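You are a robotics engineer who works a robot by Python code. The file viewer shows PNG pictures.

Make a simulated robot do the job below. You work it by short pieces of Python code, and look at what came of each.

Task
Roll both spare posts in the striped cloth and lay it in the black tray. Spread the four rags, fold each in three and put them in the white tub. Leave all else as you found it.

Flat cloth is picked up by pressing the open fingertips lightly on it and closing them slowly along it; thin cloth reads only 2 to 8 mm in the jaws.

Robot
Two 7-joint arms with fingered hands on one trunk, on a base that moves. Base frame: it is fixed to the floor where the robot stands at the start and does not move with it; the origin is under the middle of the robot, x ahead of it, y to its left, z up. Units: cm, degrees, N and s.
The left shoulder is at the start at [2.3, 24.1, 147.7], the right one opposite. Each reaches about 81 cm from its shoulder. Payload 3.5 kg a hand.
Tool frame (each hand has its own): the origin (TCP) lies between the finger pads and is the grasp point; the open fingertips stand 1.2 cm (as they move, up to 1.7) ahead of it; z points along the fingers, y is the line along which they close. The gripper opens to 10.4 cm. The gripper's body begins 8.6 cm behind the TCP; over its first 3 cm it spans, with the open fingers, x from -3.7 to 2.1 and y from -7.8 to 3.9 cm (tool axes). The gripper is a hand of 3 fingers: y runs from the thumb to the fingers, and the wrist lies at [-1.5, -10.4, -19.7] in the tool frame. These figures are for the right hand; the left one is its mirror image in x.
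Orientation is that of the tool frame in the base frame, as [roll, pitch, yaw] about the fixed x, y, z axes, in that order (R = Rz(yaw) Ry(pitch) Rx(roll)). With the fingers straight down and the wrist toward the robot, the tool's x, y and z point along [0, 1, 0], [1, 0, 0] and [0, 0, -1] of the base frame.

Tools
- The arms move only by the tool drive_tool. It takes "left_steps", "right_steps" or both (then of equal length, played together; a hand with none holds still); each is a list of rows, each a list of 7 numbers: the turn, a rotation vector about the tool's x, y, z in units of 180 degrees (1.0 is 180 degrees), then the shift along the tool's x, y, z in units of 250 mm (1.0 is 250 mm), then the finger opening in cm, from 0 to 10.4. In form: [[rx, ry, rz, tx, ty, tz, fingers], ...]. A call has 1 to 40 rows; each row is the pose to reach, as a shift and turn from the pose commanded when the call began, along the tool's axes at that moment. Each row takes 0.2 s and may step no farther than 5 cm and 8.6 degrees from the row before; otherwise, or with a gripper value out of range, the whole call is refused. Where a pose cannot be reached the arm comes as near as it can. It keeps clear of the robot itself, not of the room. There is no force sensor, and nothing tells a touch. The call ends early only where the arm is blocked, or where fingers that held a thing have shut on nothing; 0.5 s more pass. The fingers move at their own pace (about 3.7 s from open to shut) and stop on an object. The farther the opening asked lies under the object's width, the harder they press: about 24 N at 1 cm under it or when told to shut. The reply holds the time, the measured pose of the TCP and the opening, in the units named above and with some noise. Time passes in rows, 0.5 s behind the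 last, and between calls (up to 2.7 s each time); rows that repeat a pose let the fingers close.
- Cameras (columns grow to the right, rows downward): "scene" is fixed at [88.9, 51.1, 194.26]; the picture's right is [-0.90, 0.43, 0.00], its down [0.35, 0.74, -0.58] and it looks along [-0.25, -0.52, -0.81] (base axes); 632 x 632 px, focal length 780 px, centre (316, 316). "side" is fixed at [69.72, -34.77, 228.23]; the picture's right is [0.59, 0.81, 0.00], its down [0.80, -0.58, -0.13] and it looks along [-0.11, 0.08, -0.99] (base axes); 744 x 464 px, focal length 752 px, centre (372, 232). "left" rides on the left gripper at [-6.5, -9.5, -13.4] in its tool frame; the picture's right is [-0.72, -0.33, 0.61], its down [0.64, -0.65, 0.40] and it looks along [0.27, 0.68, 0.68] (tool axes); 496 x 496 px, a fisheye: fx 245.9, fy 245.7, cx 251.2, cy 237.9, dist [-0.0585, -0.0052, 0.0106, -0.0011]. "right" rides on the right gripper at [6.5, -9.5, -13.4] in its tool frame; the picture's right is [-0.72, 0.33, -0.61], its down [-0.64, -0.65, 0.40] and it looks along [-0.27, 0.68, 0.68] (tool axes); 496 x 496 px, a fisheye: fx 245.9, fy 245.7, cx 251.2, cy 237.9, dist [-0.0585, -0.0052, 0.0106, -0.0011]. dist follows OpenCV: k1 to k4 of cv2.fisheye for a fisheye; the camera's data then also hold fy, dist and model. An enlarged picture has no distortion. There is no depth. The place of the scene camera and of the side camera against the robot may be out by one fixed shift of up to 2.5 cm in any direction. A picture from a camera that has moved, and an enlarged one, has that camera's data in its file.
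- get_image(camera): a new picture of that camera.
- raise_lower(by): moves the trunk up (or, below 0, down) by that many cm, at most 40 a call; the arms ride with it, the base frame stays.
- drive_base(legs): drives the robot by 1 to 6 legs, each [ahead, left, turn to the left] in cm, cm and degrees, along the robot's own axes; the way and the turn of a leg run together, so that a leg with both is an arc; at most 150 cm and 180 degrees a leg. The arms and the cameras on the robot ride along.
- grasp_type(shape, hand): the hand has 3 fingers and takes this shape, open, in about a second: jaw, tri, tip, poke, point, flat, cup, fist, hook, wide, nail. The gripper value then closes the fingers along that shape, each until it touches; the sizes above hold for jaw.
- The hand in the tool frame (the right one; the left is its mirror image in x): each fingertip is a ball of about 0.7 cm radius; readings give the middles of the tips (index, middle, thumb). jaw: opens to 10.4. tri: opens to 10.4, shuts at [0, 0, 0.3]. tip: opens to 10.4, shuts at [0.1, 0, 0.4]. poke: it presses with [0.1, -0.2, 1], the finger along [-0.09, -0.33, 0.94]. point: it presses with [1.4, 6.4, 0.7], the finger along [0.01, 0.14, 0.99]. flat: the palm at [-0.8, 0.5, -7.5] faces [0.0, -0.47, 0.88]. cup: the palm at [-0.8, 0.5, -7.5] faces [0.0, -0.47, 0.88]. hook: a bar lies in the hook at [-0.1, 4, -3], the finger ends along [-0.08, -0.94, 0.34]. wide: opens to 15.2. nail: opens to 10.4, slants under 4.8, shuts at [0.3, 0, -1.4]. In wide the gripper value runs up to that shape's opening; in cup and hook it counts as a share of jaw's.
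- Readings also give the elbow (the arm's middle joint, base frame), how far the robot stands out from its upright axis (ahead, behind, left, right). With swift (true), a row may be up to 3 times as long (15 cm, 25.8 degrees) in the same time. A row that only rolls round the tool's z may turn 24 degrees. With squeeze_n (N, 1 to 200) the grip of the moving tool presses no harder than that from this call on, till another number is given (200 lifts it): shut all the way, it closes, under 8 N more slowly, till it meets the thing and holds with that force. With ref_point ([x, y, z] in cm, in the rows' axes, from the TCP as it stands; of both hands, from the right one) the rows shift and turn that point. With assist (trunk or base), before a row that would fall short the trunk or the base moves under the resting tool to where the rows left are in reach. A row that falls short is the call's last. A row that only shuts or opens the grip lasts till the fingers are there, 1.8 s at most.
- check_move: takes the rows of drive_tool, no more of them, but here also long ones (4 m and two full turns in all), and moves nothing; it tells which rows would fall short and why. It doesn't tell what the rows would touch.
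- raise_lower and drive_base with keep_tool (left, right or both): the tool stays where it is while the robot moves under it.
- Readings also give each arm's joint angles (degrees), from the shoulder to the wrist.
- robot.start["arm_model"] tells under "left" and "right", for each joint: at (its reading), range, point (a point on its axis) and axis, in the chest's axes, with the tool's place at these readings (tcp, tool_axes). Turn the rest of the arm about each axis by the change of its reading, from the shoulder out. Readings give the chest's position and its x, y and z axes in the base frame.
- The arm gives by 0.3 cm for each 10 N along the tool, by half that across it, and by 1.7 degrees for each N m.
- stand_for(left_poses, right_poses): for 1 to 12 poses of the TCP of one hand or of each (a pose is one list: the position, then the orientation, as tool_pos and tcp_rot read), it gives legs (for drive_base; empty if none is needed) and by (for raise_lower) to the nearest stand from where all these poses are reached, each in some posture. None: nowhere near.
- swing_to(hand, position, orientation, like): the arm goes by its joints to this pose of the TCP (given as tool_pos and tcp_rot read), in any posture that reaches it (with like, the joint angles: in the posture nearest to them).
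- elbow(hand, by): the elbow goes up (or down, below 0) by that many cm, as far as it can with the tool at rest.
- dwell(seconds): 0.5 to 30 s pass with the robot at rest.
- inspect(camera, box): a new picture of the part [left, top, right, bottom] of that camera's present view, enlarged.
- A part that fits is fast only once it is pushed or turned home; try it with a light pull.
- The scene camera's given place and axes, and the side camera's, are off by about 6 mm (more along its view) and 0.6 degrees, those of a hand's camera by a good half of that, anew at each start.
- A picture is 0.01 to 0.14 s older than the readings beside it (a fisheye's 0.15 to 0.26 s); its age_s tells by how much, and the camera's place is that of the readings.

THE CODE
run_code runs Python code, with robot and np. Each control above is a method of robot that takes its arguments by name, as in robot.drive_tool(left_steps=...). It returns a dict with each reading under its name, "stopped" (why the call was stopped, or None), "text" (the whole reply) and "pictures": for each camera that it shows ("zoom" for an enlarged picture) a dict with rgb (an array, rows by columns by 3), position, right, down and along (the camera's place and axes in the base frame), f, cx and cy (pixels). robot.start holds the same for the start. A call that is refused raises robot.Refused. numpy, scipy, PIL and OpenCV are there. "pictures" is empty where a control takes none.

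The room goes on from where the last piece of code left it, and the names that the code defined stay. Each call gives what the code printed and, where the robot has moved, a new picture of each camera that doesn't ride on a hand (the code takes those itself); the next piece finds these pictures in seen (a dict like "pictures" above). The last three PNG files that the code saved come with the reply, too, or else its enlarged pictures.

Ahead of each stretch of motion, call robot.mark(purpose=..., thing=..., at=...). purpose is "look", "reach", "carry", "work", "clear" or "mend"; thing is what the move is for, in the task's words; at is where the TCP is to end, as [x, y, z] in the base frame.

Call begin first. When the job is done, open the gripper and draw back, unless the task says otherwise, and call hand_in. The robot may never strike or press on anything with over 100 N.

Request:
begin()

```text
The code runs in /workdir/runs/start0.
time: 0.0
left_tool_pos: [28.13, -3.73, 99.11]
left_tcp_rot: [-180.0, 0.0, 90.0]
left_finger_gap: 10.36
left_shape: jaw
left_fingertips: [[-0.63, 5.79, 0.28], [1.07, 5.89, 0.38], [-0.03, -5.88, 0.22]]
left_joint angles: [4.3, 2.9, -64.2, 99.3, -28.6, -82.1, 64.7]
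left_elbow: [5.6, 23.0, 117.6]
right_tool_pos: [13.42, -57.62, 96.48]
right_tcp_rot: [-179.9, -0.1, 89.9]
right_finger_gap: 10.36
right_shape: jaw
right_fingertips: [[0.55, 5.78, 0.31], [-1.08, 5.88, 0.43], [-0.02, -5.89, 0.22]]
right_joint angles: [-38.8, 24.3, 47.2, 83.4, 79.3, -52.5, -63.8]
right_elbow: [-13.1, -38.4, 125.9]
trunk travel left (down, up): [-57.1, 18.3]
robot x, y, heading: [-0.02, 0.11, -0.2]
stands out: [36.0, 24.0, 31.0, 64.0]
chest position: [0.31, 0.0, 147.74]
chest axes: [[1.0, 0.0, -0.0087], [0.0, 1.0, 0.0], [0.0087, 0.0, 1.0]]
at 0 s; pictures: scene, side
```

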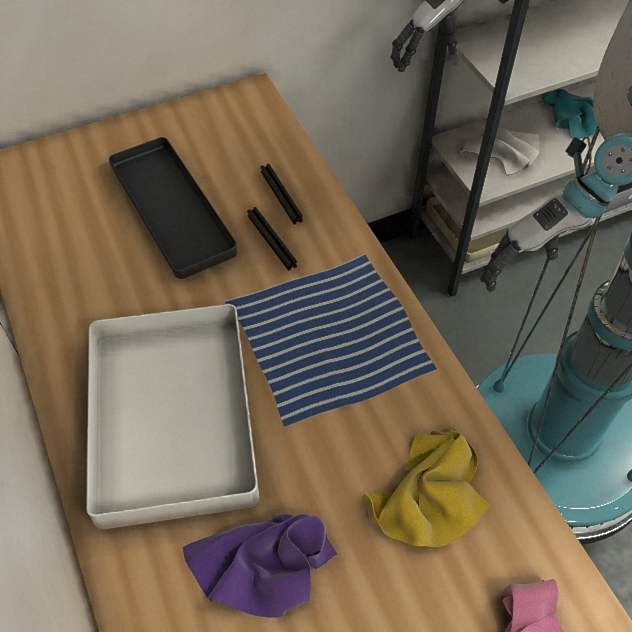

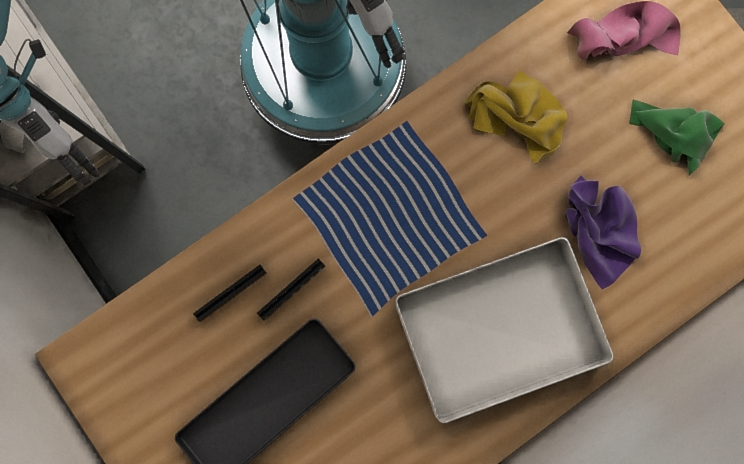

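```python
import json, os
print(robot.start.keys())
for k,v in robot.start.items():
    if k not in ('pictures','text'): print(k, v)
for c,p in robot.start['pictures'].items():
    print(c, {k:v for k,v in p.items() if k!='rgb'})
print([m for m in dir(robot) if not m.startswith('_')])
from PIL import Image
def save(p,name):
    Image.fromarray(p['rgb'] if isinstance(p,dict) else p).save(name)
L=robot.get_image(camera='left'); R=robot.get_image(camera='right')
print(L['text'])
for r in (L,R):
    for c,p in r['pictures'].items():
        print(c, {k:v for k,v in p.items() if k!='rgb'})
        save(p,c+'0.png')
```

```text
dict_keys(['stopped', 'text', 'time', 'left_tool_pos', 'left_tcp_rot', 'left_finger_gap', 'left_shape', 'left_fingertips', 'left_joint angles', 'left_elbow', 'right_tool_pos', 'right_tcp_rot', 'right_finger_gap', 'right_shape', 'right_fingertips', 'right_joint angles', 'right_elbow', 'trunk travel left (down, up)', 'robot x, y, heading', 'stands out', 'chest position', 'chest axes', 'pictures', 'arm_model'])
stopped None
time 0.0
left_tool_pos [28.13, -3.73, 99.11]
left_tcp_rot [-180.0, 0.0, 90.0]
left_finger_gap 10.36
left_shape jaw
left_fingertips [[-0.63, 5.79, 0.28], [1.07, 5.89, 0.38], [-0.03, -5.88, 0.22]]
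left_joint angles [4.3, 2.9, -64.2, 99.3, -28.6, -82.1, 64.7]
left_elbow [5.6, 23.0, 117.6]
right_tool_pos [13.42, -57.62, 96.48]
right_tcp_rot [-179.9, -0.1, 89.9]
right_finger_gap 10.36
right_shape jaw
right_fingertips [[0.55, 5.78, 0.31], [-1.08, 5.88, 0.43], [-0.02, -5.89, 0.22]]
right_joint angles [-38.8, 24.3, 47.2, 83.4, 79.3, -52.5, -63.8]
right_elbow [-13.1, -38.4, 125.9]
trunk travel left (down, up) [-57.1, 18.3]
robot x, y, heading [-0.02, 0.11, -0.2]
stands out [36.0, 24.0, 31.0, 64.0]
chest position [0.31, 0.0, 147.74]
chest axes [[1.0, 0.0, -0.0087], [0.0, 1.0, 0.0], [0.0087, 0.0, 1.0]]
arm_model {'left': {'at': [4.29, 2.9, -64.18, 99.34, -28.62, -82.08, 64.68], 'range': [[-66.0, 170.0], [-23.0, 147.0], [-147.0, 147.0], [2.0, 144.0], [-164.0, 164.0], [-115.0, 115.0], [-172.0, 172.0]], 'point': [[2.0, 17.35, 0.0], [2.0, 24.05, 0.0], [2.68, 24.51, -9.01], [5.51, 22.99, -30.07], [9.67, 14.74, -31.58], [17.61, -2.21, -28.76], [20.96, -2.21, -33.12]], 'axis': [[0.0, -1.0, 0.0], [0.9972, 0.0, 0.0748], [-0.0747, -0.0506, 0.9959], [-0.896, -0.435, -0.0893], [-0.4198, 0.8953, -0.149], [-0.7171, -0.4279, -0.5502], [-0.6089, 0.0004, 0.7933]], 'slides': [False, False, False, False, False, False, False], 'tcp': [28.23, -3.73, -48.39], 'tool_axes': [[0.0002, 1.0, -0.0004], [1.0, -0.0002, 0.0089], [0.0089, -0.0004, -1.0]]}, 'right': {'at': [-38.83, 24.25, 47.24, 83.35, 79.33, -52.51, -63.84], 'range': [[-66.0, 170.0], [-23.0, 147.0], [-147.0, 147.0], [2.0, 144.0], [-164.0, 164.0], [-115.0, 115.0], [-172.0, 172.0]], 'point': [[2.0, -17.35, 0.0], [2.0, -24.05, 0.0], [-3.17, -27.77, -6.43], [-13.18, -38.36, -21.97], [-9.29, -45.66, -26.35], [2.96, -59.15, -31.5], [6.3, -59.14, -35.87]], 'axis': [[0.0, -1.0, 0.0], [-0.779, 0.0, 0.6271], [-0.5717, -0.4107, -0.7102], [-0.397, -0.619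, 0.6776], [0.647, -0.7124, -0.2718], [-0.7132, -0.4394, -0.546], [0.6077, 0.0005, -0.7942]], 'slides': [False, False, False, False, False, False, False], 'tcp': [13.55, -57.62, -51.14], 'tool_axes': [[0.0009, 1.0, 0.0014], [1.0, -0.001, 0.0074], [0.0074, 0.0014, -1.0]]}}
scene {'position': array([ 88.9 ,  51.1 , 194.26]), 'right': array([-0.9025,  0.4306,  0.    ]), 'down': array([ 0.3507,  0.7351, -0.5801]), 'along': array([-0.2498, -0.5236, -0.8145]), 'f': 780.4, 'cx': 316.0, 'cy': 316.0, 'age_s': 0.055}
right {'position': array([  3.98, -51.09, 109.83]), 'right': array([ 0.3253, -0.7206,  0.6123]), 'down': array([-0.6539, -0.6392, -0.4049]), 'along': array([ 0.6831, -0.2686, -0.6791]), 'f': 245.9, 'cx': 251.2, 'cy': 237.9, 'fy': 245.7, 'dist': array([-0.0585, -0.0052,  0.0106, -0.0011]), 'model': 'fisheye', 'age_s': 0.241}
left {'position': array([ 18.62, -10.16, 112.52]), 'right': array([-0.3259, -0.7193, -0.6136]), 'down': array([-0.6518,  0.6411, -0.4053]), 'along': array([ 0.6848,  0.2679, -0.6777]), 'f': 245.9, 'cx': 251.2, 'cy': 237.9, 'fy': 245.7, 'dist': array([-0.0585, -0.0052,  0.0106, -0.0011]), 'model': 'fisheye', 'age_s': 0.202}
side {'position': array([ 69.72, -34.77, 228.23]), 'right': array([0.5864, 0.8101, 0.    ]), 'down': array([ 0.8029, -0.5812, -0.1324]), 'along': array([-0.1073,  0.0776, -0.9912]), 'f': 751.5, 'cx': 372.0, 'cy': 232.0, 'age_s': 0.046}
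['Refused', 'start']
taken
left {'position': array([ 18.62, -10.16, 112.52]), 'right': array([-0.3259, -0.7193, -0.6136]), 'down': array([-0.6518,  0.6411, -0.4053]), 'along': array([ 0.6848,  0.2679, -0.6777]), 'f': 245.9, 'cx': 251.2, 'cy': 237.9, 'fy': 245.7, 'dist': array([-0.0585, -0.0052,  0.0106, -0.0011]), 'model': 'fisheye', 'age_s': 0.202}
right {'position': array([  3.98, -51.09, 109.83]), 'right': array([ 0.3253, -0.7206,  0.6123]), 'down': array([-0.6539, -0.6392, -0.4049]), 'along': array([ 0.6831, -0.2686, -0.6791]), 'f': 245.9, 'cx': 251.2, 'cy': 237.9, 'fy': 245.7, 'dist': array([-0.0585, -0.0052,  0.0106, -0.0011]), 'model': 'fisheye', 'age_s': 0.241}
at 0 s; pictures: left0.png, right0.png
```

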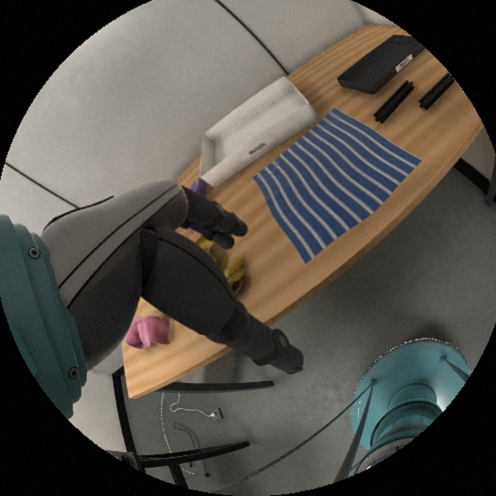

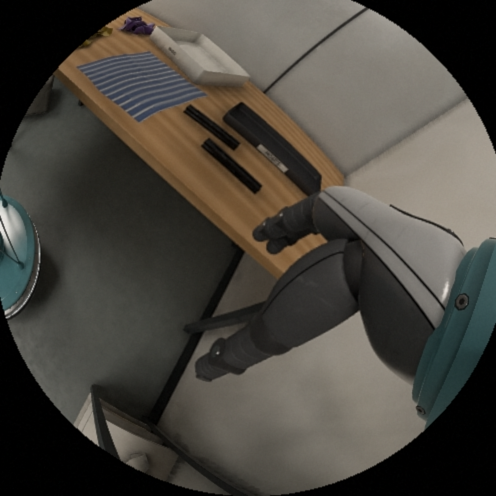

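```python
def zoom(cam,box,name):
    r=robot.inspect(camera=cam,box=box); p=r['pictures']['zoom']; save(p,name); return p
z1=zoom('scene',[90,120,330,360],'z1.png')
z2=zoom('right',[170,80,330,240],'z2.png')
z3=zoom('side',[160,230,400,464],'z3.png')
for z in (z1,z2,z3): print(z['rgb'].shape,{k:v for k,v in z.items() if k!='rgb'})
```

```text
(632, 632, 3) {'position': array([ 88.9 ,  51.1 , 194.26]), 'right': array([-0.9025,  0.4306,  0.    ]), 'down': array([ 0.3507,  0.7351, -0.5801]), 'along': array([-0.2498, -0.5236, -0.8145]), 'f': 2054.9, 'cx': 595.1, 'cy': 516.1, 'age_s': 0.055}
(496, 496, 3) {'position': array([  3.98, -51.09, 109.83]), 'right': array([ 0.3253, -0.7206,  0.6123]), 'down': array([-0.6539, -0.6392, -0.4049]), 'along': array([ 0.6831, -0.2686, -0.6791]), 'f': 595.9, 'cx': 252.0, 'cy': 490.5, 'age_s': 0.241}
(464, 744, 3) {'position': array([ 69.72, -34.77, 228.23]), 'right': array([0.5864, 0.8101, 0.    ]), 'down': array([ 0.8029, -0.5812, -0.1324]), 'along': array([-0.1073,  0.0776, -0.9912]), 'f': 1490.2, 'cx': 554.4, 'cy': 4.0, 'age_s': 0.046}
at 0 s; pictures: z1.png, z2.png, z3.png
```

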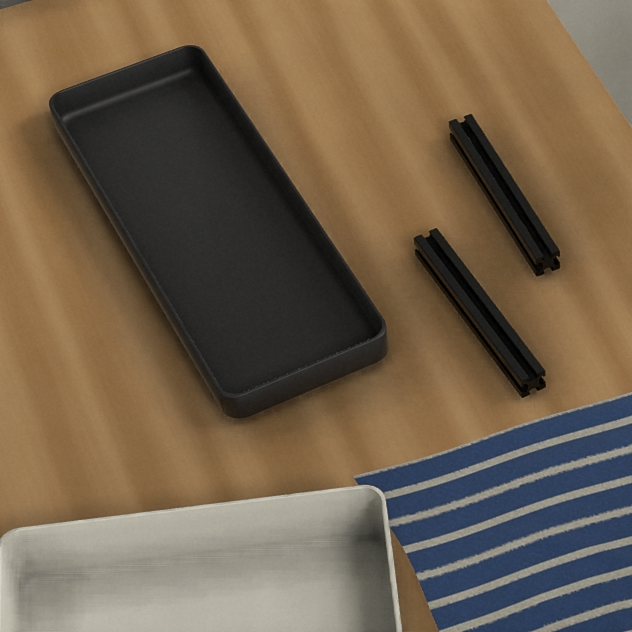

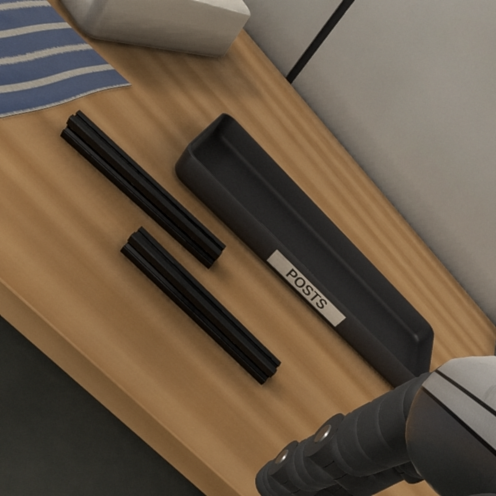

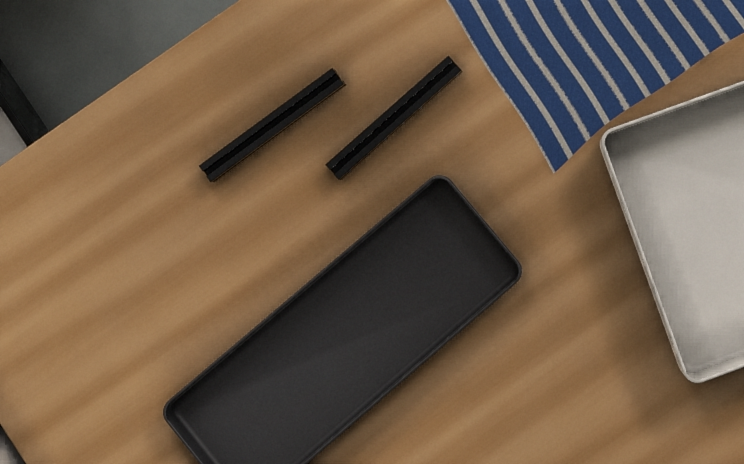

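```python
import cv2
from scipy.spatial.transform import Rotation as Rot
np.set_printoptions(precision=2,suppress=True,linewidth=160)
def ray(p,u,v):
    if p.get('model')=='fisheye':
        K=np.array([[p['f'],0,p['cx']],[0,p['fy'],p['cy']],[0,0,1.]])
        x,y=cv2.fisheye.undistortPoints(np.array([[[u,v]]],float),K,np.array(p['dist'],float))[0,0]
    else:
        x=(u-p['cx'])/p['f']; y=(v-p['cy'])/p['f']
    d=x*np.array(p['right'])+y*np.array(p['down'])+np.array(p['along'])
    return np.array(p['position'],float),d/np.linalg.norm(d)
def onz(p,u,v,z):
    o,d=ray(p,u,v); return o+d*(z-o[2])/d[2]
def proj(p,X):
    X=np.atleast_2d(np.array(X,float))-p['position']
    c=np.stack([X@p['right'],X@p['down'],X@p['along']],-1)
    if p.get('model')=='fisheye':
        r=np.hypot(c[:,0],c[:,1]); th=np.arctan2(r,c[:,2]); k=p['dist']
        td=th*(1+k[0]*th**2+k[1]*th**4+k[2]*th**6+k[3]*th**8)
        s=td/np.maximum(r,1e-9)
        return np.stack([p['f']*s*c[:,0]+p['cx'],p['fy']*s*c[:,1]+p['cy']],-1)
    return np.stack([p['f']*c[:,0]/c[:,2]+p['cx'],p['f']*c[:,1]/c[:,2]+p['cy']],-1)
def tri(*obs):
    A=np.zeros((3,3)); b=np.zeros(3); rs=[]
    for p,u,v in obs:
        o,d=ray(p,u,v); M=np.eye(3)-np.outer(d,d); A+=M; b+=M@o; rs.append((o,M))
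    X=np.linalg.solve(A,b); return X,[round(float(np.linalg.norm(M@(X-o))),2) for o,M in rs]
a=zoom('scene',[210,220,450,460],'z1.png')
b=zoom('side',[230,110,560,326],'z2.png')
c=zoom('left',[235,85,440,290],'z3.png')
```

```text
at 0 s; pictures: z1.png, z2.png, z3.png
```

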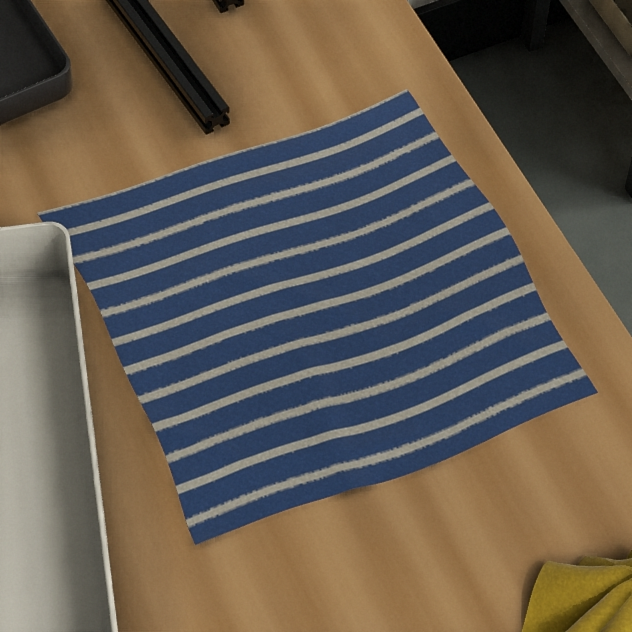

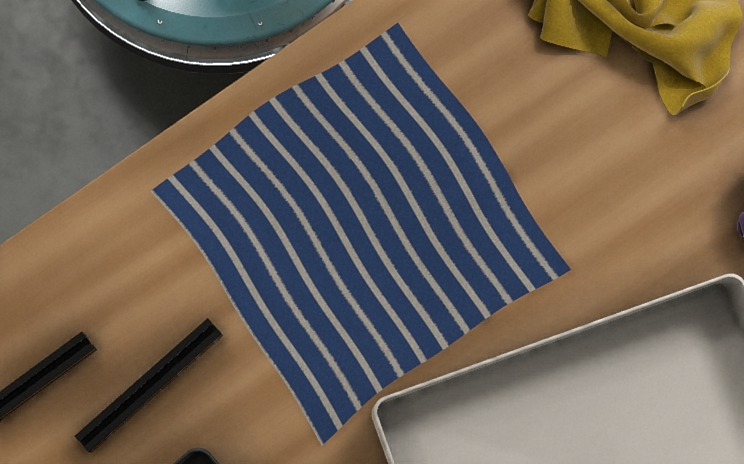

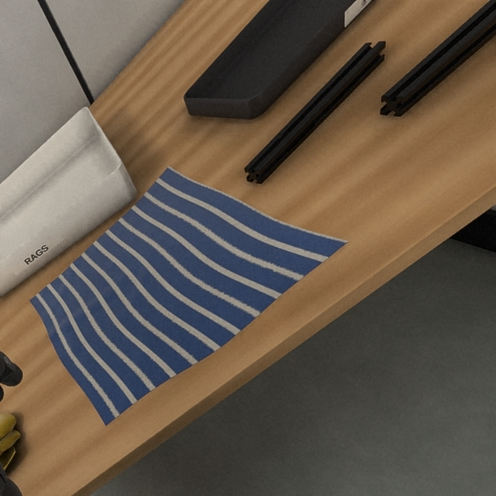

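```python
d=zoom('right',[65,30,225,150],'z1.png')
C={'A':[(a,408,91),(b,152,190),(c,348,241)],'B':[(a,38,213),(b,323,444),(c,167,167)],'C':[(a,195,545),(b,571,269),(c,30,299)],'D':[(a,598,392),(b,398,23),(c,106,426)]}
for k,o in C.items():
    print(k,tri(*o),tri(o[0],o[1]),tri(o[1],o[2]),tri(o[0],o[2]))
print(tri(C['B'][2],(z2,131,84)))
```

```text
A (array([ 38.94, -31.67,  79.09]), [0.24, 0.47, 0.67]) (array([ 38.71, -32.07,  78.92]), [0.08, 0.08]) (array([ 38.97, -31.61,  78.81]), [0.56, 0.56]) (array([ 39.07, -31.23,  79.41]), [0.4, 0.4])
B (array([ 67.36, -32.62,  79.1 ]), [0.51, 0.35, 0.81]) (array([ 67.31, -32.96,  79.48]), [0.06, 0.06]) (array([ 67.46, -32.45,  78.66]), [0.53, 0.53]) (array([ 67.37, -32.34,  79.27]), [0.64, 0.64])
C (array([67.78, -4.72, 79.05]), [0.31, 0.12, 0.26]) (array([67.84, -4.82, 79.32]), [0.18, 0.18]) (array([67.67, -4.59, 78.97]), [0.11, 0.11]) (array([67.88, -4.71, 79.02]), [0.28, 0.28])
D (array([39.38, -3.67, 79.22]), [0.2, 0.25, 0.28]) (array([39.3 , -3.85, 78.92]), [0.14, 0.14]) (array([39.25, -3.66, 79.39]), [0.23, 0.23]) (array([39.49, -3.55, 79.25]), [0.19, 0.19])
(array([ 68.19, -32.19,  78.14]), [0.14, 0.14])
at 0 s; pictures: z1.png
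```

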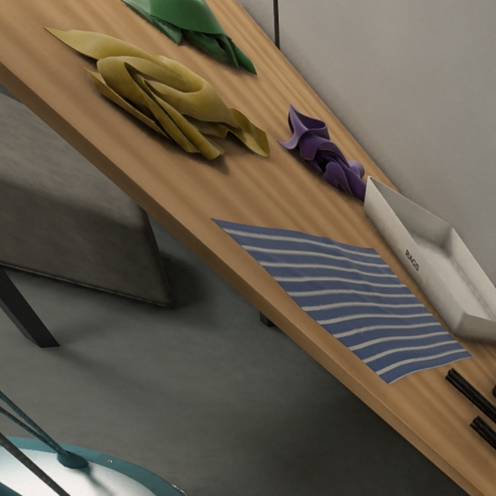

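```python
C['A'].append((d,388,383)); C['B'].append((d,472,356)); C['C'].append((d,374,248)); C['D'].append((d,211,219))
for k,o in C.items():
    print(k,tri(*o),tri(o[2],o[3]),tri(o[1],o[3]),tri(o[0],o[3]))
def ortho(p,z,x0,x1,y0,y1,s=6,grid=10):
    # image: up = +x, left = +y
    xs=np.arange(x1,x0,-1/s); ys=np.arange(y1,y0,-1/s)
    X,Y=np.meshgrid(xs,ys,indexing='ij')
    P=np.stack([X.ravel(),Y.ravel(),np.full(X.size,z)],-1)
    uv=proj(p,P).reshape(X.shape+(2,)).astype(np.float32)
    im=cv2.remap(np.ascontiguousarray(p['rgb']),uv[...,0]-0.0,uv[...,1]-0.0,cv2.INTER_CUBIC)
    if grid:
        ov=im.copy()
        for x in np.arange(np.ceil(x0/grid)*grid,x1,grid):
            r=int(round((x1-x)*s)); cv2.line(ov,(0,r),(im.shape[1],r),(255,255,255),1)
        for y in np.arange(np.ceil(y0/grid)*grid,y1,grid):
            c_=int(round((y1-y)*s)); cv2.line(ov,(c_,0),(c_,im.shape[0]),(255,255,255),1)
        im=cv2.addWeighted(im,0.75,ov,0.25,0)
        for x in np.arange(np.ceil(x0/grid)*grid,x1,grid):
            r=int(round((x1-x)*s)); cv2.putText(im,'%g'%x,(2,r-2),0,0.4,(0,255,255),1)
        for y in np.arange(np.ceil(y0/grid)*grid,y1,grid):
            c_=int(round((y1-y)*s)); cv2.putText(im,'%g'%y,(c_+2,12),0,0.4,(0,255,255),1)
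    return im
S0=robot.start['pictures']
save(ortho(S0['side'],79,25,115,-100,75,s=6),'z1.png')
save(ortho(S0['scene'],79,25,115,-100,75,s=6),'z2.png')
```

```text
A (array([ 38.85, -31.62,  78.97]), [0.35, 0.48, 0.65, 0.32]) (array([ 39.25, -31.2 ,  78.52]), [0.18, 0.18]) (array([ 38.53, -31.8 ,  79.01]), [0.28, 0.28]) (array([ 38.68, -31.72,  79.04]), [0.3, 0.3])
B (array([ 67.24, -32.5 ,  78.83]), [0.77, 0.44, 0.67, 0.68]) (array([ 67.62, -31.94,  78.38]), [0.27, 0.27]) (array([ 67.1 , -32.49,  78.4 ]), [0.47, 0.47]) (array([ 66.99, -32.65,  78.88]), [0.69, 0.69])
C (array([67.74, -4.69, 78.91]), [0.4, 0.07, 0.22, 0.25]) (array([67.89, -4.42, 78.72]), [0.11, 0.11]) (array([67.63, -4.61, 78.73]), [0.06, 0.06]) (array([67.74, -4.83, 78.84]), [0.31, 0.31])
D (array([39.34, -3.71, 78.85]), [0.21, 0.2, 0.43, 0.27]) (array([39.87, -3.16, 78.21]), [0.13, 0.13]) (array([39.17, -3.8 , 78.66]), [0.07, 0.07]) (array([39.26, -3.95, 78.66]), [0.09, 0.09])
at 0 s; pictures: z1.png, z2.png
```

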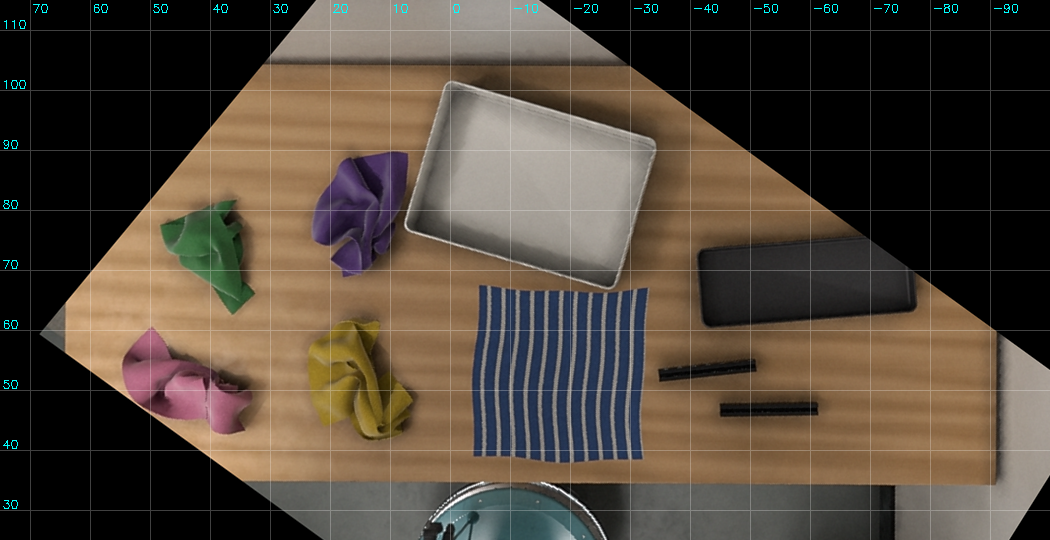

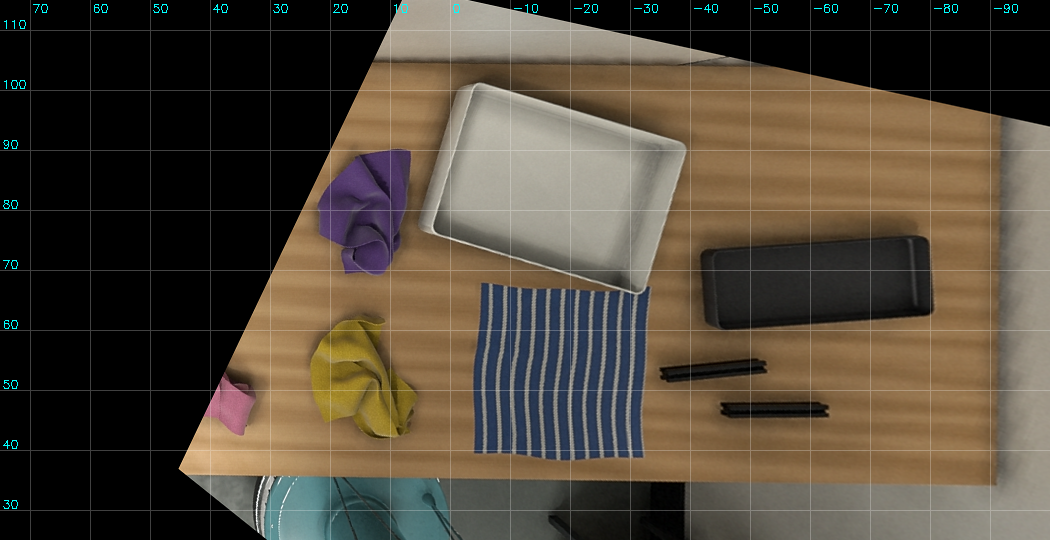

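```python
r1=zoom('side',[450,60,610,170],'z1.png')
r2=zoom('side',[530,165,720,295],'z2.png')
r3=zoom('side',[540,0,744,180],'z3.png')
```

```text
at 0 s; pictures: z1.png, z2.png, z3.png
```

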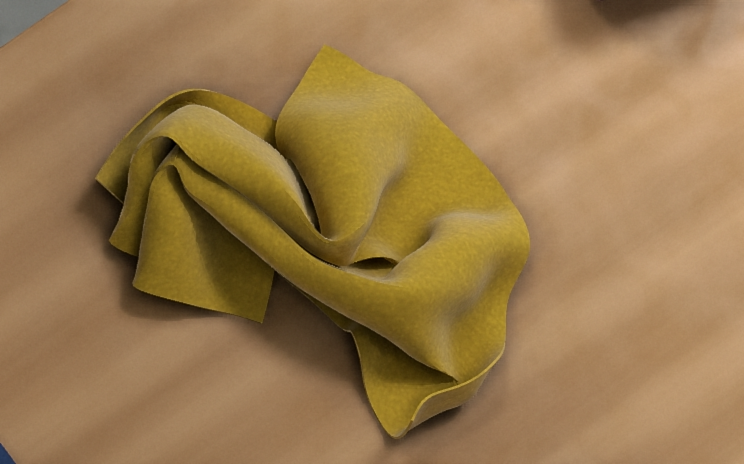

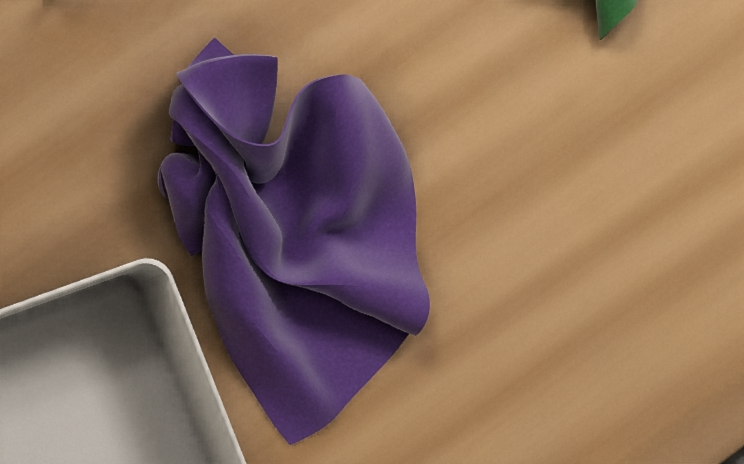

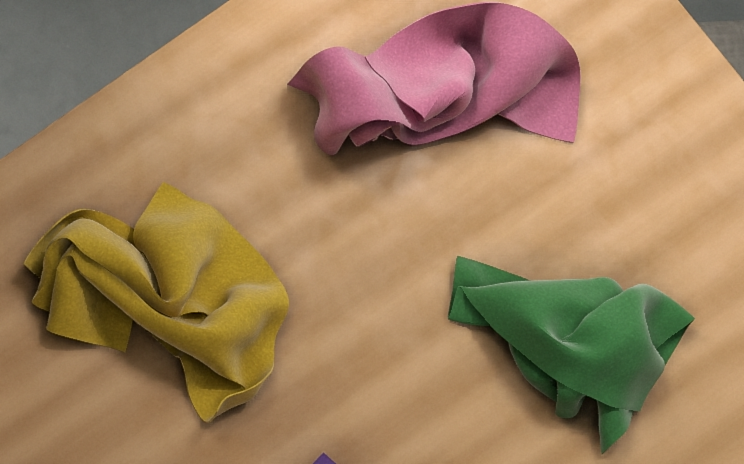

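```python
r4=zoom('scene',[350,415,500,565],'z1.png')
r5=zoom('scene',[175,480,345,630],'z2.png')
r6=zoom('scene',[380,0,632,560],'z3.png')
```

```text
at 0 s; pictures: z1.png, z2.png, z3.png
```

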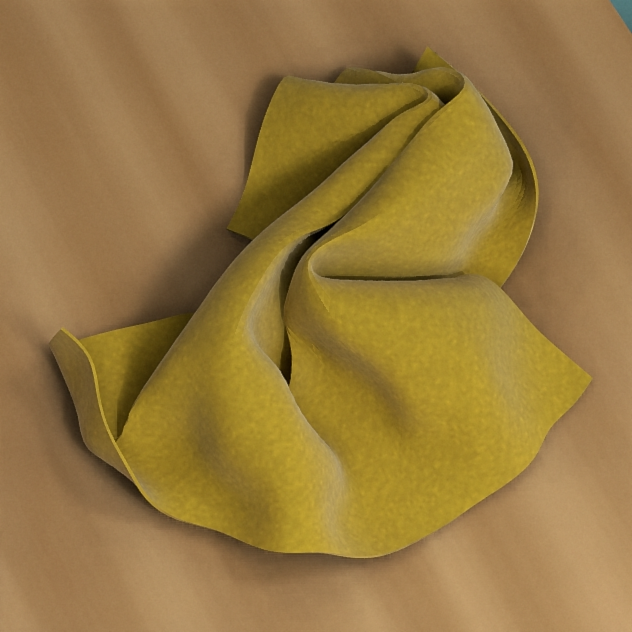

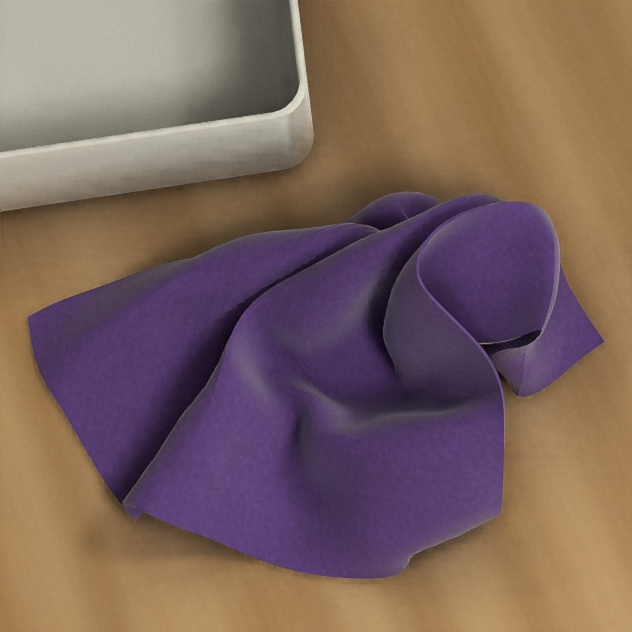

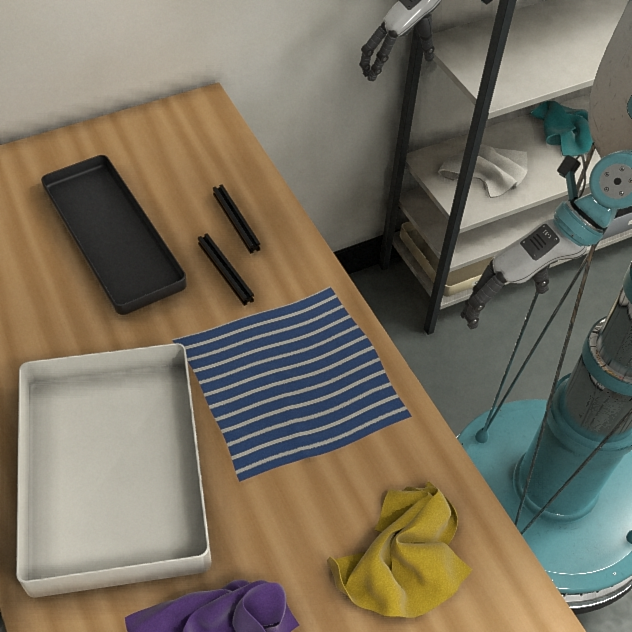

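```python
from scipy.optimize import least_squares
AM=robot.start['arm_model']
def fk_chest(hand,q,allpts=False):
    m=AM[hand]; R=np.eye(3); t=np.zeros(3); pts=[]
    for i in range(7):
        ax=np.array(m['axis'][i]); ax=ax/np.linalg.norm(ax); p=np.array(m['point'][i])
        pts.append(R@p+t)
        Ri=Rot.from_rotvec(ax*np.radians(q[i]-m['at'][i])).as_matrix()
        t=R@(p-Ri@p)+t; R=R@Ri
    P=R@np.array(m['tcp'])+t; Rt=R@np.array(m['tool_axes']).T
    return (P,Rt,pts) if allpts else (P,Rt)
def ik(hand,P,R,chest,CR=np.eye(3),q0=None,w=0.002,margin=4):
    m=AM[hand]; rg=np.array(m['range']); lo=rg[:,0]+margin; hi=rg[:,1]-margin
    q0=np.clip(np.array(m['at'] if q0 is None else q0,float),lo+.01,hi-.01)
    Pc=CR.T@(np.array(P)-chest); Rc=CR.T@R
    def f(q):
        p,r=fk_chest(hand,q)
        return np.r_[p-Pc,Rot.from_matrix(r@Rc.T).as_rotvec()*20,w*(q-q0)]
    s=least_squares(f,q0,bounds=(lo,hi),max_nfev=60)
    e=f(s.x); return s.x,np.linalg.norm(e[:3]),np.degrees(np.linalg.norm(e[3:6])/20)
R0=np.array([[0,1,0],[1,0,0],[0,0,-1.]]).T
def ori(yaw=0,pitch=0,roll=0):
    # yaw about base z; pitch>0: fingers point ahead (wrist back and down); roll>0: fingers point to +y
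    return Rot.from_euler('z',yaw,degrees=True).as_matrix()@Rot.from_euler('y',-pitch,degrees=True).as_matrix()@Rot.from_euler('x',roll,degrees=True).as_matrix()@R0
def rpy(R): return Rot.from_matrix(R).as_euler('xyz',degrees=True)
def pose6(P,R): return [float(x) for x in list(P)+list(rpy(R))]
print(ori(0,30)[:,2],ori(0,0,30)[:,2],rpy(ori()))
print(robot.stand_for(right_poses=[pose6([46.5,-53,80],ori()),pose6([53,-43,80],ori()),pose6([45,-18,80],ori()),pose6([66,-18,80],ori()),pose6([68,-60,82],ori())]))
print(robot.stand_for(right_poses=[pose6([45,-18,80],ori(0,45)),pose6([45,-18,80],ori(0,-45)),pose6([64,-18,80],ori(0,-45)),pose6([64,-18,80],ori(0,45))]))
```

```text
[ 0.5   0.   -0.87] [ 0.    0.5  -0.87] [180.   0.  90.]
{'stopped': None, 'text': 'legs: [[7.5, -15.0, 0.0]]\nby: -40.0', 'legs': [[7.5, -15.0, 0.0]], 'by': -40.0, 'pictures': {}}
{'stopped': None, 'text': 'legs: [[22.5, 0.0, 0.0]]\nby: -30.0', 'legs': [[22.5, 0.0, 0.0]], 'by': -30.0, 'pictures': {}}
at 0 s; pictures: scene, side
```

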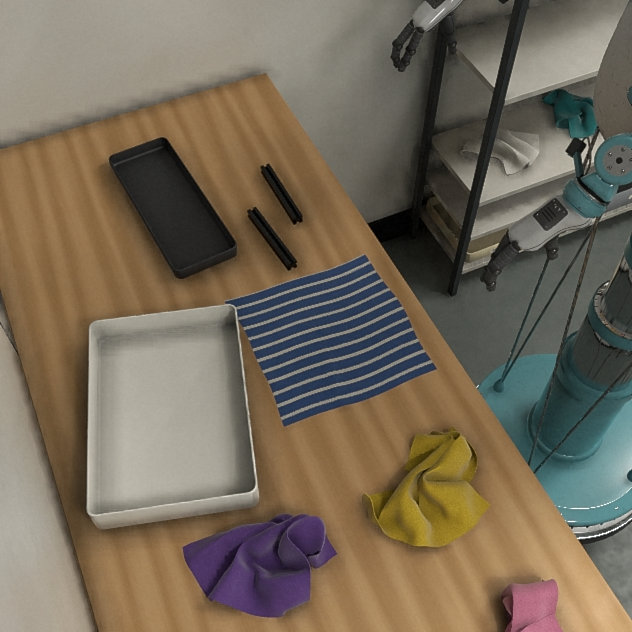

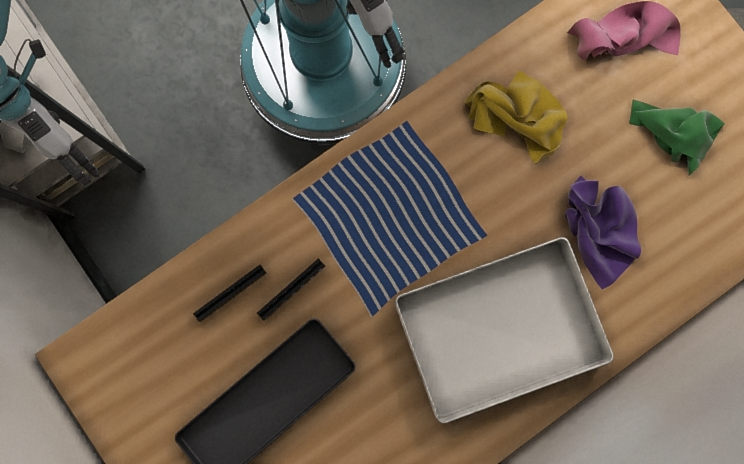

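```python
sc,sd=S0['scene'],S0['side']
print('shelf post foot',onz(sc,452,293,0),onz(sd,143,172,0))
print('strut feet',tri((sc,499,388),(sd,288,104)),tri((sc,530,478),(sd,378,81)))
# posts top face ends (z1 scene zoom, z3 side zoom)
print('post near', tri((z1,461,118),(z3,205,172)),tri((z1,547,257),(z3,339,77)))
print('post far', tri((z1,426,233),(z3,333,171)),tri((z1,533,379),(z3,455,64)))
for u,v in [(205,172),(339,77),(333,171),(455,64)]: print(onz(z3,u,v,80.6))
for u,v in [(461,118),(547,257),(426,233),(533,379)]: print(onz(z1,u,v,80.6))
# tub rim corners
for (u,v),(uu,vv) in [((237,305),(397,297)),((258,492),(566,239)),((88,517),(612,360)),((90,322),(440,421))]:
    print('tub',tri((sc,u,v),(sd,uu,vv)))
for (u,v),(uu,vv) in [((386,332),(442,176)),((228,395),(521,272)),((198,45),(164,412))]:
    print('tray',tri((z1,u,v),(z3,uu,vv)))
for x in (70,80,90):
    print(x,robot.stand_for(right_poses=[pose6([x,-24,80],ori())],left_poses=[pose6([x,0,80],ori())])['text'])
t=zoom('side',[380,225,630,430],'z1.png')
t2=zoom('left',[300,280,496,496],'z2.png')
t3=zoom('side',[220,0,430,150],'z3.png')
```

```text
shelf post foot [-12.79 -63.45  -0.  ] [-11.76 -63.36   0.  ]
strut feet (array([  5.92, -17.07,  27.3 ]), [0.43, 0.43]) (array([15.06,  6.64, 30.41]), [0.54, 0.54])
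post near (array([ 47.17, -60.78,  81.08]), [0.01, 0.01]) (array([ 47.13, -44.81,  80.74]), [0.01, 0.01])
post far (array([ 54.45, -50.54,  81.19]), [0.01, 0.01]) (array([ 52.83, -34.75,  80.53]), [0.02, 0.02])
[ 47.08 -60.87  80.6 ]
[ 47.12 -44.83  80.6 ]
[ 54.39 -50.6   80.6 ]
[ 52.82 -34.75  80.6 ]
[ 47.   -61.26  80.6 ]
[ 47.06 -44.93  80.6 ]
[ 54.26 -51.07  80.6 ]
[ 52.87 -34.7   80.6 ]
tub (array([ 66.96, -27.  ,  85.27]), [0.15, 0.15])
tub (array([77.04,  5.92, 84.78]), [0.14, 0.14])
tub (array([100.58,  -1.18,  84.65]), [0.17, 0.17])
tub (array([ 90.54, -34.15,  85.53]), [0.25, 0.25])
tray (array([ 61.1 , -42.1 ,  82.05]), [0.07, 0.07])
tray (array([ 73.2 , -41.26,  82.32]), [0.03, 0.03])
tray (array([ 63.58, -76.45,  82.21]), [0.31, 0.31])
70 legs: [[7.5, -7.5, 0.0]]
by: -40.0
80 legs: [[15.0, -7.5, 0.0]]
by: -40.0
90 legs: [[22.5, -7.5, 0.0]]
by: -30.0
at 0 s; pictures: scene, side, z1.png, z2.png, z3.png
```

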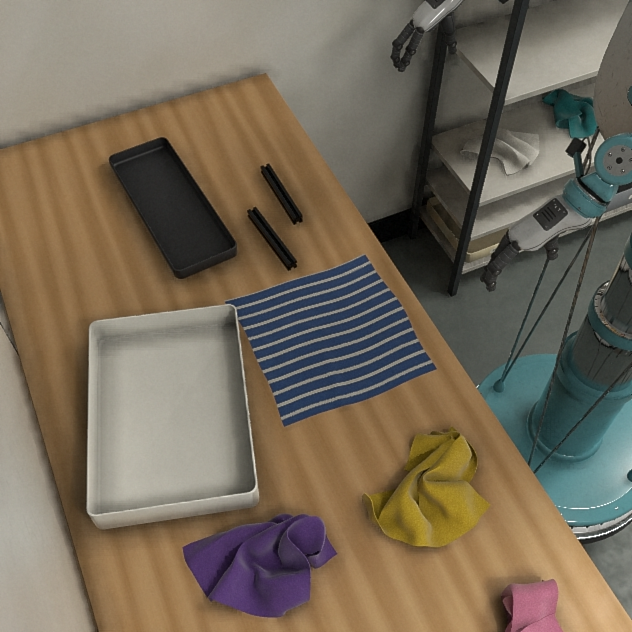

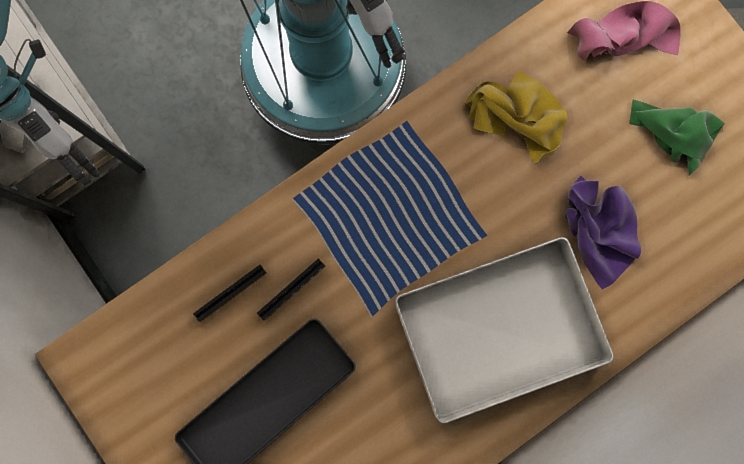

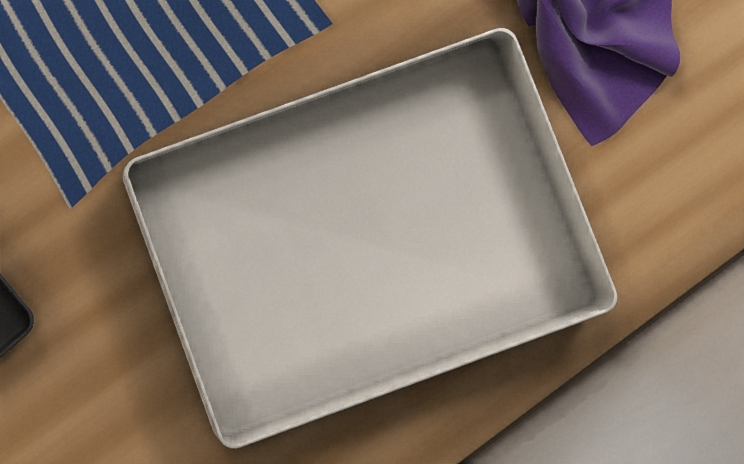

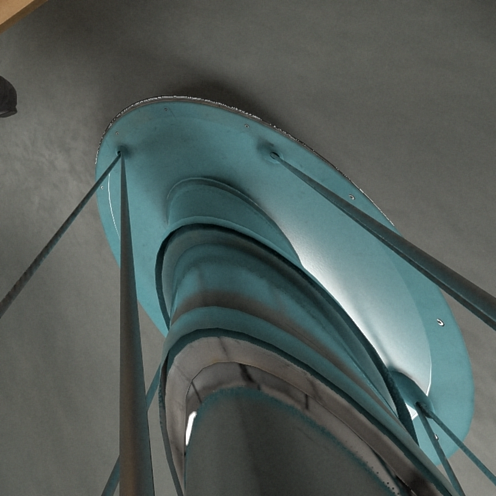

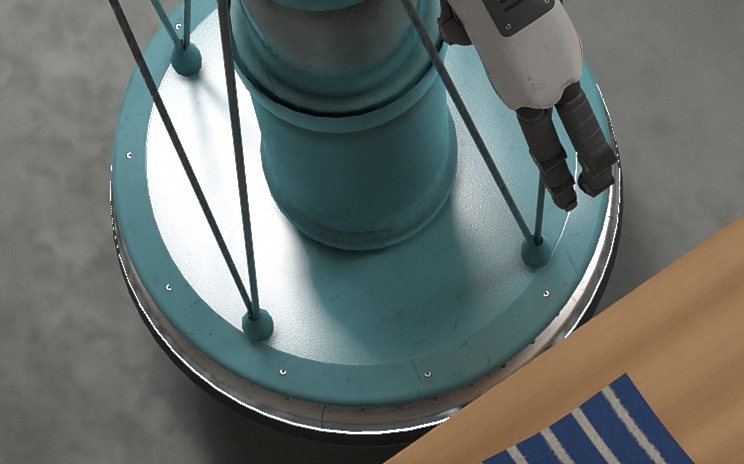

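```python
rng=np.random.default_rng(0)
def best_ik(hand,P,R,chest,n=8):
    m=AM[hand]; rg=np.array(m['range']); out=[]
    s=1 if hand=='right' else -1
    seeds=[np.array([10,30,s*40,80,s*40,-50,-s*40.]),np.array([30,50,s*50,80,s*60,-50,-s*60.]),np.array([10,10,s*10,80,0,-50,0.]),np.array(m['at'])]
    for q0 in seeds:
        q,ep,er=ik(hand,P,R,chest,q0=q0,w=0.001)
        if ep<0.1 and er<0.5: out.append((min((q-rg[:,0]).min(),(rg[:,1]-q).min()),q))
    if not out: return None
    return max(out,key=lambda t:t[0])
tests=[('right',[47,-53,80],ori()),('right',[48,-18,80],ori()),('right',[41,-28,80],ori()),('left',[41,-8,80],ori()),('right',[48,-18,80],ori(0,30)),('right',[50,-18,81],ori(0,-60)),('right',[68,-59,82],ori()),('right',[66,-30,80],ori()),('right',[85,-27,81],ori(-17,20)),('left',[92,-4,81],ori(-17,20))]
for bx in (10,15):
  for dz in (-20,-28,-35):
    ch=np.array([bx,-18,147.7+dz]); print(bx,dz)
    for h,P,R in tests:
        r=best_ik(h,P,R,ch); print('   ',h,P,None if r is None else (round(r[0]),r[1].round(0)))
```

```text
10 -20
    right [47, -53, 80] (37, array([-12.,  15.,  11., 107.,  22., -61.,  -7.]))
    right [48, -18, 80] (4, array([ -5., -19., -25.,  93., -35., -62.,  26.]))
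    right [41, -28, 80] (11, array([-23., -12., -17., 116., -24., -60.,  11.]))
    left [41, -8, 80] (28, array([  6.,  27., -57., 116., -14., -77.,  63.]))
    right [48, -18, 80] (18, array([-11.,  -5., -40.,  88., -74., -42.,  74.]))
    right [50, -18, 81] None
    right [68, -59, 82] (40, array([ 37.,  17.,  11.,  46.,  21., -52., -25.]))
    right [66, -30, 80] (21, array([ 29.,  -2., -21.,  61.,  -5., -55.,  24.]))
    right [85, -27, 81] None
    left [92, -4, 81] None
10 -28
    right [47, -53, 80] (24, array([ -7.,  11.,  19., 120.,  21., -79., -10.]))
    right [48, -18, 80] (4, array([ -2., -19., -30., 106., -33., -78.,  22.]))
    right [41, -28, 80] (11, array([-20., -12., -22., 129., -25., -77.,   9.]))
    left [41, -8, 80] (14, array([  9.,  26., -54., 130.,  -9., -93.,  58.]))
    right [48, -18, 80] (4, array([-23., -19., -30., 106., -64., -34.,  41.]))
    right [50, -18, 81] (4, array([  60.,  -19.,  -27.,   18.,   25., -100.,   27.]))
    right [68, -59, 82] (41, array([ 36.,  18.,  10.,  64.,  19., -67., -18.]))
    right [66, -30, 80] (18, array([ 29.,  -5., -14.,  77.,  -7., -70.,  16.]))
    right [85, -27, 81] None
    left [92, -4, 81] None
10 -35
    right [47, -53, 80] (15, array([ -3.,  19.,  18., 129.,  26., -92.,  -1.]))
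    right [48, -18, 80] (5, array([  5., -18., -35., 114., -31., -94.,  22.]))
    right [41, -28, 80] (5, array([-13., -13., -26., 139., -28., -93.,   6.]))
    left [41, -8, 80] (5, array([  14.,   22.,  -50.,  139.,   -5., -108.,   52.]))
    right [48, -18, 80] (5, array([-21., -18., -36., 117., -56., -46.,  29.]))
    right [50, -18, 81] (4, array([  62.,   -8.,  -52.,   42.,   56., -111.,   42.]))
    right [68, -59, 82] (42, array([ 40.,  32.,  -8.,  72.,  34., -73.,  -3.]))
    right [66, -30, 80] (25, array([ 35.,   2., -23.,  85.,   1., -83.,  23.]))
    right [85, -27, 81] None
    left [92, -4, 81] None
15 -20
    right [47, -53, 80] (30, array([-21.,  14.,  15., 114.,  23., -59.,  -8.]))
    right [48, -18, 80] (4, array([-15., -19., -28., 101., -39., -61.,  25.]))
    right [41, -28, 80] (11, array([-33., -12., -19., 121., -27., -55.,  11.]))
    left [41, -8, 80] (23, array([ -1.,  29., -60., 121., -20., -79.,  66.]))
    right [48, -18, 80] (18, array([-20.,  -5., -41.,  93., -81., -41.,  77.]))
    right [50, -18, 81] (7, array([ 44., -16., -29.,  32.,  21., -97.,  29.]))
    right [68, -59, 82] (41, array([ 23.,  18.,  11.,  67.,  24., -59., -20.]))
    right [66, -30, 80] (23, array([ 19.,   0., -21.,  78.,  -7., -61.,  24.]))
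    right [85, -27, 81] None
    left [92, -4, 81] None
15 -28
    right [47, -53, 80] (16, array([-14.,   4.,  26., 128.,  22., -81., -18.]))
    right [48, -18, 80] (4, array([-13., -19., -34., 114., -38., -77.,  21.]))
    right [41, -28, 80] (8, array([-31., -10., -26., 136., -29., -73.,  11.]))
    left [41, -8, 80] (8, array([  2.,  28., -58., 136., -17., -95.,  59.]))
    right [48, -18, 80] (15, array([-25.,  -8., -41., 111., -70., -44.,  54.]))
    right [50, -18, 81] (4, array([  46.,   -6.,  -46.,   56.,   44., -111.,   44.]))
    right [68, -59, 82] (43, array([ 24.,  22.,   9.,  80.,  24., -72., -13.]))
    right [66, -30, 80] (27, array([ 23.,   4., -25.,  91.,  -2., -77.,  26.]))
    right [85, -27, 81] None
    left [92, -4, 81] None
15 -35
    right [47, -53, 80] (7, array([-11.,  13.,  25., 137.,  27., -94.,  -6.]))
    right [48, -18, 80] (4, array([ -5., -19., -39., 122., -38., -94.,  20.]))
    right [41, -28, 80] None
    left [41, -8, 80] None
    right [48, -18, 80] (11, array([-27., -12., -44., 122., -64., -49.,  37.]))
    right [50, -18, 81] (4, array([  58.,    2.,  -62.,   66.,   69., -111.,   58.]))
    right [68, -59, 82] (35, array([ 28.,  32.,   1.,  88.,  32., -80.,  -2.]))
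    right [66, -30, 80] (18, array([ 24.,  -5., -15.,  99.,  -8., -88.,  14.]))
    right [85, -27, 81] (8, array([ 57., -15., -16.,  31., -39., -48.,  56.]))
    left [92, -4, 81] None
at 0 s; pictures: none, as the robot has not moved
```

```python
from scipy.spatial.transform import Slerp
from scipy.interpolate import PchipInterpolator
H=('left','right')
cmd={}; last={}
def meas(r,h): return np.array(r[h+'_tool_pos'],float),Rot.from_euler('xyz',r[h+'_tcp_rot'],degrees=True).as_matrix()
def sync(r,hs=H):
    for h in hs:
        P,R=meas(r,h); cmd[h]=[P,R,cmd[h][2] if h in cmd else 10.4]
def unori(R):
    e=Rot.from_matrix(R@R0.T).as_euler('ZYX',degrees=True); return np.array([e[0],-e[1],e[2]])
def rep(r,full=False):
    last.update(r)
    print('t',r.get('time'),'stopped',r['stopped'])
    for h in H:
        P,R=meas(r,h)
        print(' ',h,P,'ypr',unori(R).round(1),'gap',r[h+'_finger_gap'],'| err',(P-cmd[h][0]),round(np.degrees(Rot.from_matrix(R@cmd[h][1].T).magnitude()),1),'q',np.round(r[h+'_joint angles']).astype(int),'elb',r[h+'_elbow'])
    if full: print(r['text'])
def W(P,R=None,g=None): return (None if P is None else np.array(P,float),R,g)
def path(h,wps,n=None,v=4.0,w=7.0,ease=True,start=None,knots=None):
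    """smooth path through waypoints; returns list of (P,R,g)"""
    s=list(cmd[h] if start is None else start); K=[s]
    for P,R,g in wps:
        p=K[-1]; K.append([p[0] if P is None else P,p[1] if R is None else R,p[2] if g is None else g])
    if knots is None:
        d=[max(np.linalg.norm(b[0]-a[0])/v,np.degrees(Rot.from_matrix(b[1]@a[1].T).magnitude())/w,0.3) for a,b in zip(K,K[1:])]
    else: d=knots
    t=np.r_[0,np.cumsum(d)]
    fP=PchipInterpolator(t,np.array([k[0] for k in K])); fR=Slerp(t,Rot.from_matrix(np.array([k[1] for k in K]))); gs=[k[2] for k in K]
    m=n or max(1,int(np.ceil(t[-1])))
    while True:
        u=np.arange(1,m+1)/m
        if ease and m>3: u=0.6*u+0.4*(3*u**2-2*u**3)
        tt=np.clip(u*t[-1],0,t[-1])
        out=[(fP(x),fR(x).as_matrix(),float(np.interp(x,t,gs))) for x in tt]
        seq=[K[0]]+out
        ok=all(np.linalg.norm(b[0]-a[0])<4.9 and np.degrees(Rot.from_matrix(b[1]@a[1].T).magnitude())<8.4 for a,b in zip(seq,seq[1:]))
        if ok or n: return out
        m+=1
def both(wl,wr,sl=None,sr=None,**k):
    n=k.pop('n',None) or max(len(path('left',wl,start=sl,**k)),len(path('right',wr,start=sr,**k)))
    return path('left',wl,n=n,start=sl,**k),path('right',wr,n=n,start=sr,**k)
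def rows(h,seq):
    P0,Rc,_=cmd[h]
    return [[float(x) for x in list(Rot.from_matrix(Rc.T@R).as_rotvec()/np.pi)+list(Rc.T@(P-P0)/25)+[g]] for P,R,g in seq]
def check(left=None,right=None):
    a={}
    if left: a['left_steps']=rows('left',left[:40])
    if right: a['right_steps']=rows('right',right[:40])
    r=robot.check_move(**a); print('check:',r['text']); return r
def run(left=None,right=None,quiet=False,**kw):
    n=max(len(left or []),len(right or []))
    S={h:list(s)+[s[-1]]*(n-len(s)) for h,s in (('left',left),('right',right)) if s}
    for i in range(0,n,40):
        a={h+'_steps':rows(h,s[i:i+40]) for h,s in S.items()}
        r=robot.drive_tool(**a,**kw)
        for h,s in S.items(): cmd[h]=list(s[i:i+40][-1])
        last.update(r)
        short=('short' in r['text'])
        if r['stopped'] or short:
            rep(r,True); sync(r,list(S)); raise RuntimeError('stopped: %s'%r['stopped'])
    if not quiet: rep(r)
    return r
def mark(p,t,at): robot.mark(purpose=p,thing=t,at=[round(float(x),1) for x in at])
def pic(cam,name=None):
    p=robot.get_image(camera=cam)['pictures'][cam]
    if name: save(p,name)
    return p
sync(robot.start)
mark('reach','spare post',[25.4,-67.6,96.5])
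r=robot.drive_base(legs=[[12,-10,0]]); sync(r); rep(r,True)
```

```text
t 2.0 stopped None
  left [ 39.87 -13.79  99.13] ypr [-0.1 -0.  -0. ] gap 10.36 | err [0. 0. 0.] 0.0 q [  4   3 -64  99 -29 -82  65] elb [17.4, 12.9, 117.6]
  right [ 25.08 -67.66  96.51] ypr [-0.1 -0.1  0.1] gap 10.37 | err [0. 0. 0.] 0.0 q [-39  24  47  83  79 -52 -64] elb [-1.3, -48.4, 125.9]
time: 2.0
left_tool_pos: [39.87, -13.79, 99.13]
left_tcp_rot: [-180.0, 0.0, 89.9]
left_finger_gap: 10.36
left_shape: jaw
left_fingertips: [[-0.63, 5.79, 0.28], [1.07, 5.89, 0.38], [-0.03, -5.88, 0.22]]
left_joint angles: [4.3, 2.9, -64.2, 99.3, -28.6, -82.1, 64.7]
left_elbow: [17.4, 12.9, 117.6]
right_tool_pos: [25.08, -67.66, 96.51]
right_tcp_rot: [-179.9, -0.1, 89.9]
right_finger_gap: 10.37
right_shape: jaw
right_fingertips: [[0.55, 5.78, 0.31], [-1.08, 5.88, 0.43], [-0.02, -5.89, 0.22]]
right_joint angles: [-38.8, 24.2, 47.2, 83.4, 79.3, -52.5, -63.8]
right_elbow: [-1.3, -48.4, 125.9]
trunk travel left (down, up): [-57.1, 18.3]
robot x, y, heading: [11.79, -10.06, -0.0]
stands out: [36.0, 24.0, 31.0, 64.0]
chest position: [12.04, -10.01, 147.74]
chest axes: [[1.0, -0.0015, -0.0082], [0.0015, 1.0, -0.0003], [0.0082, 0.0003, 1.0]]
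at 2 s; pictures: scene, side
```

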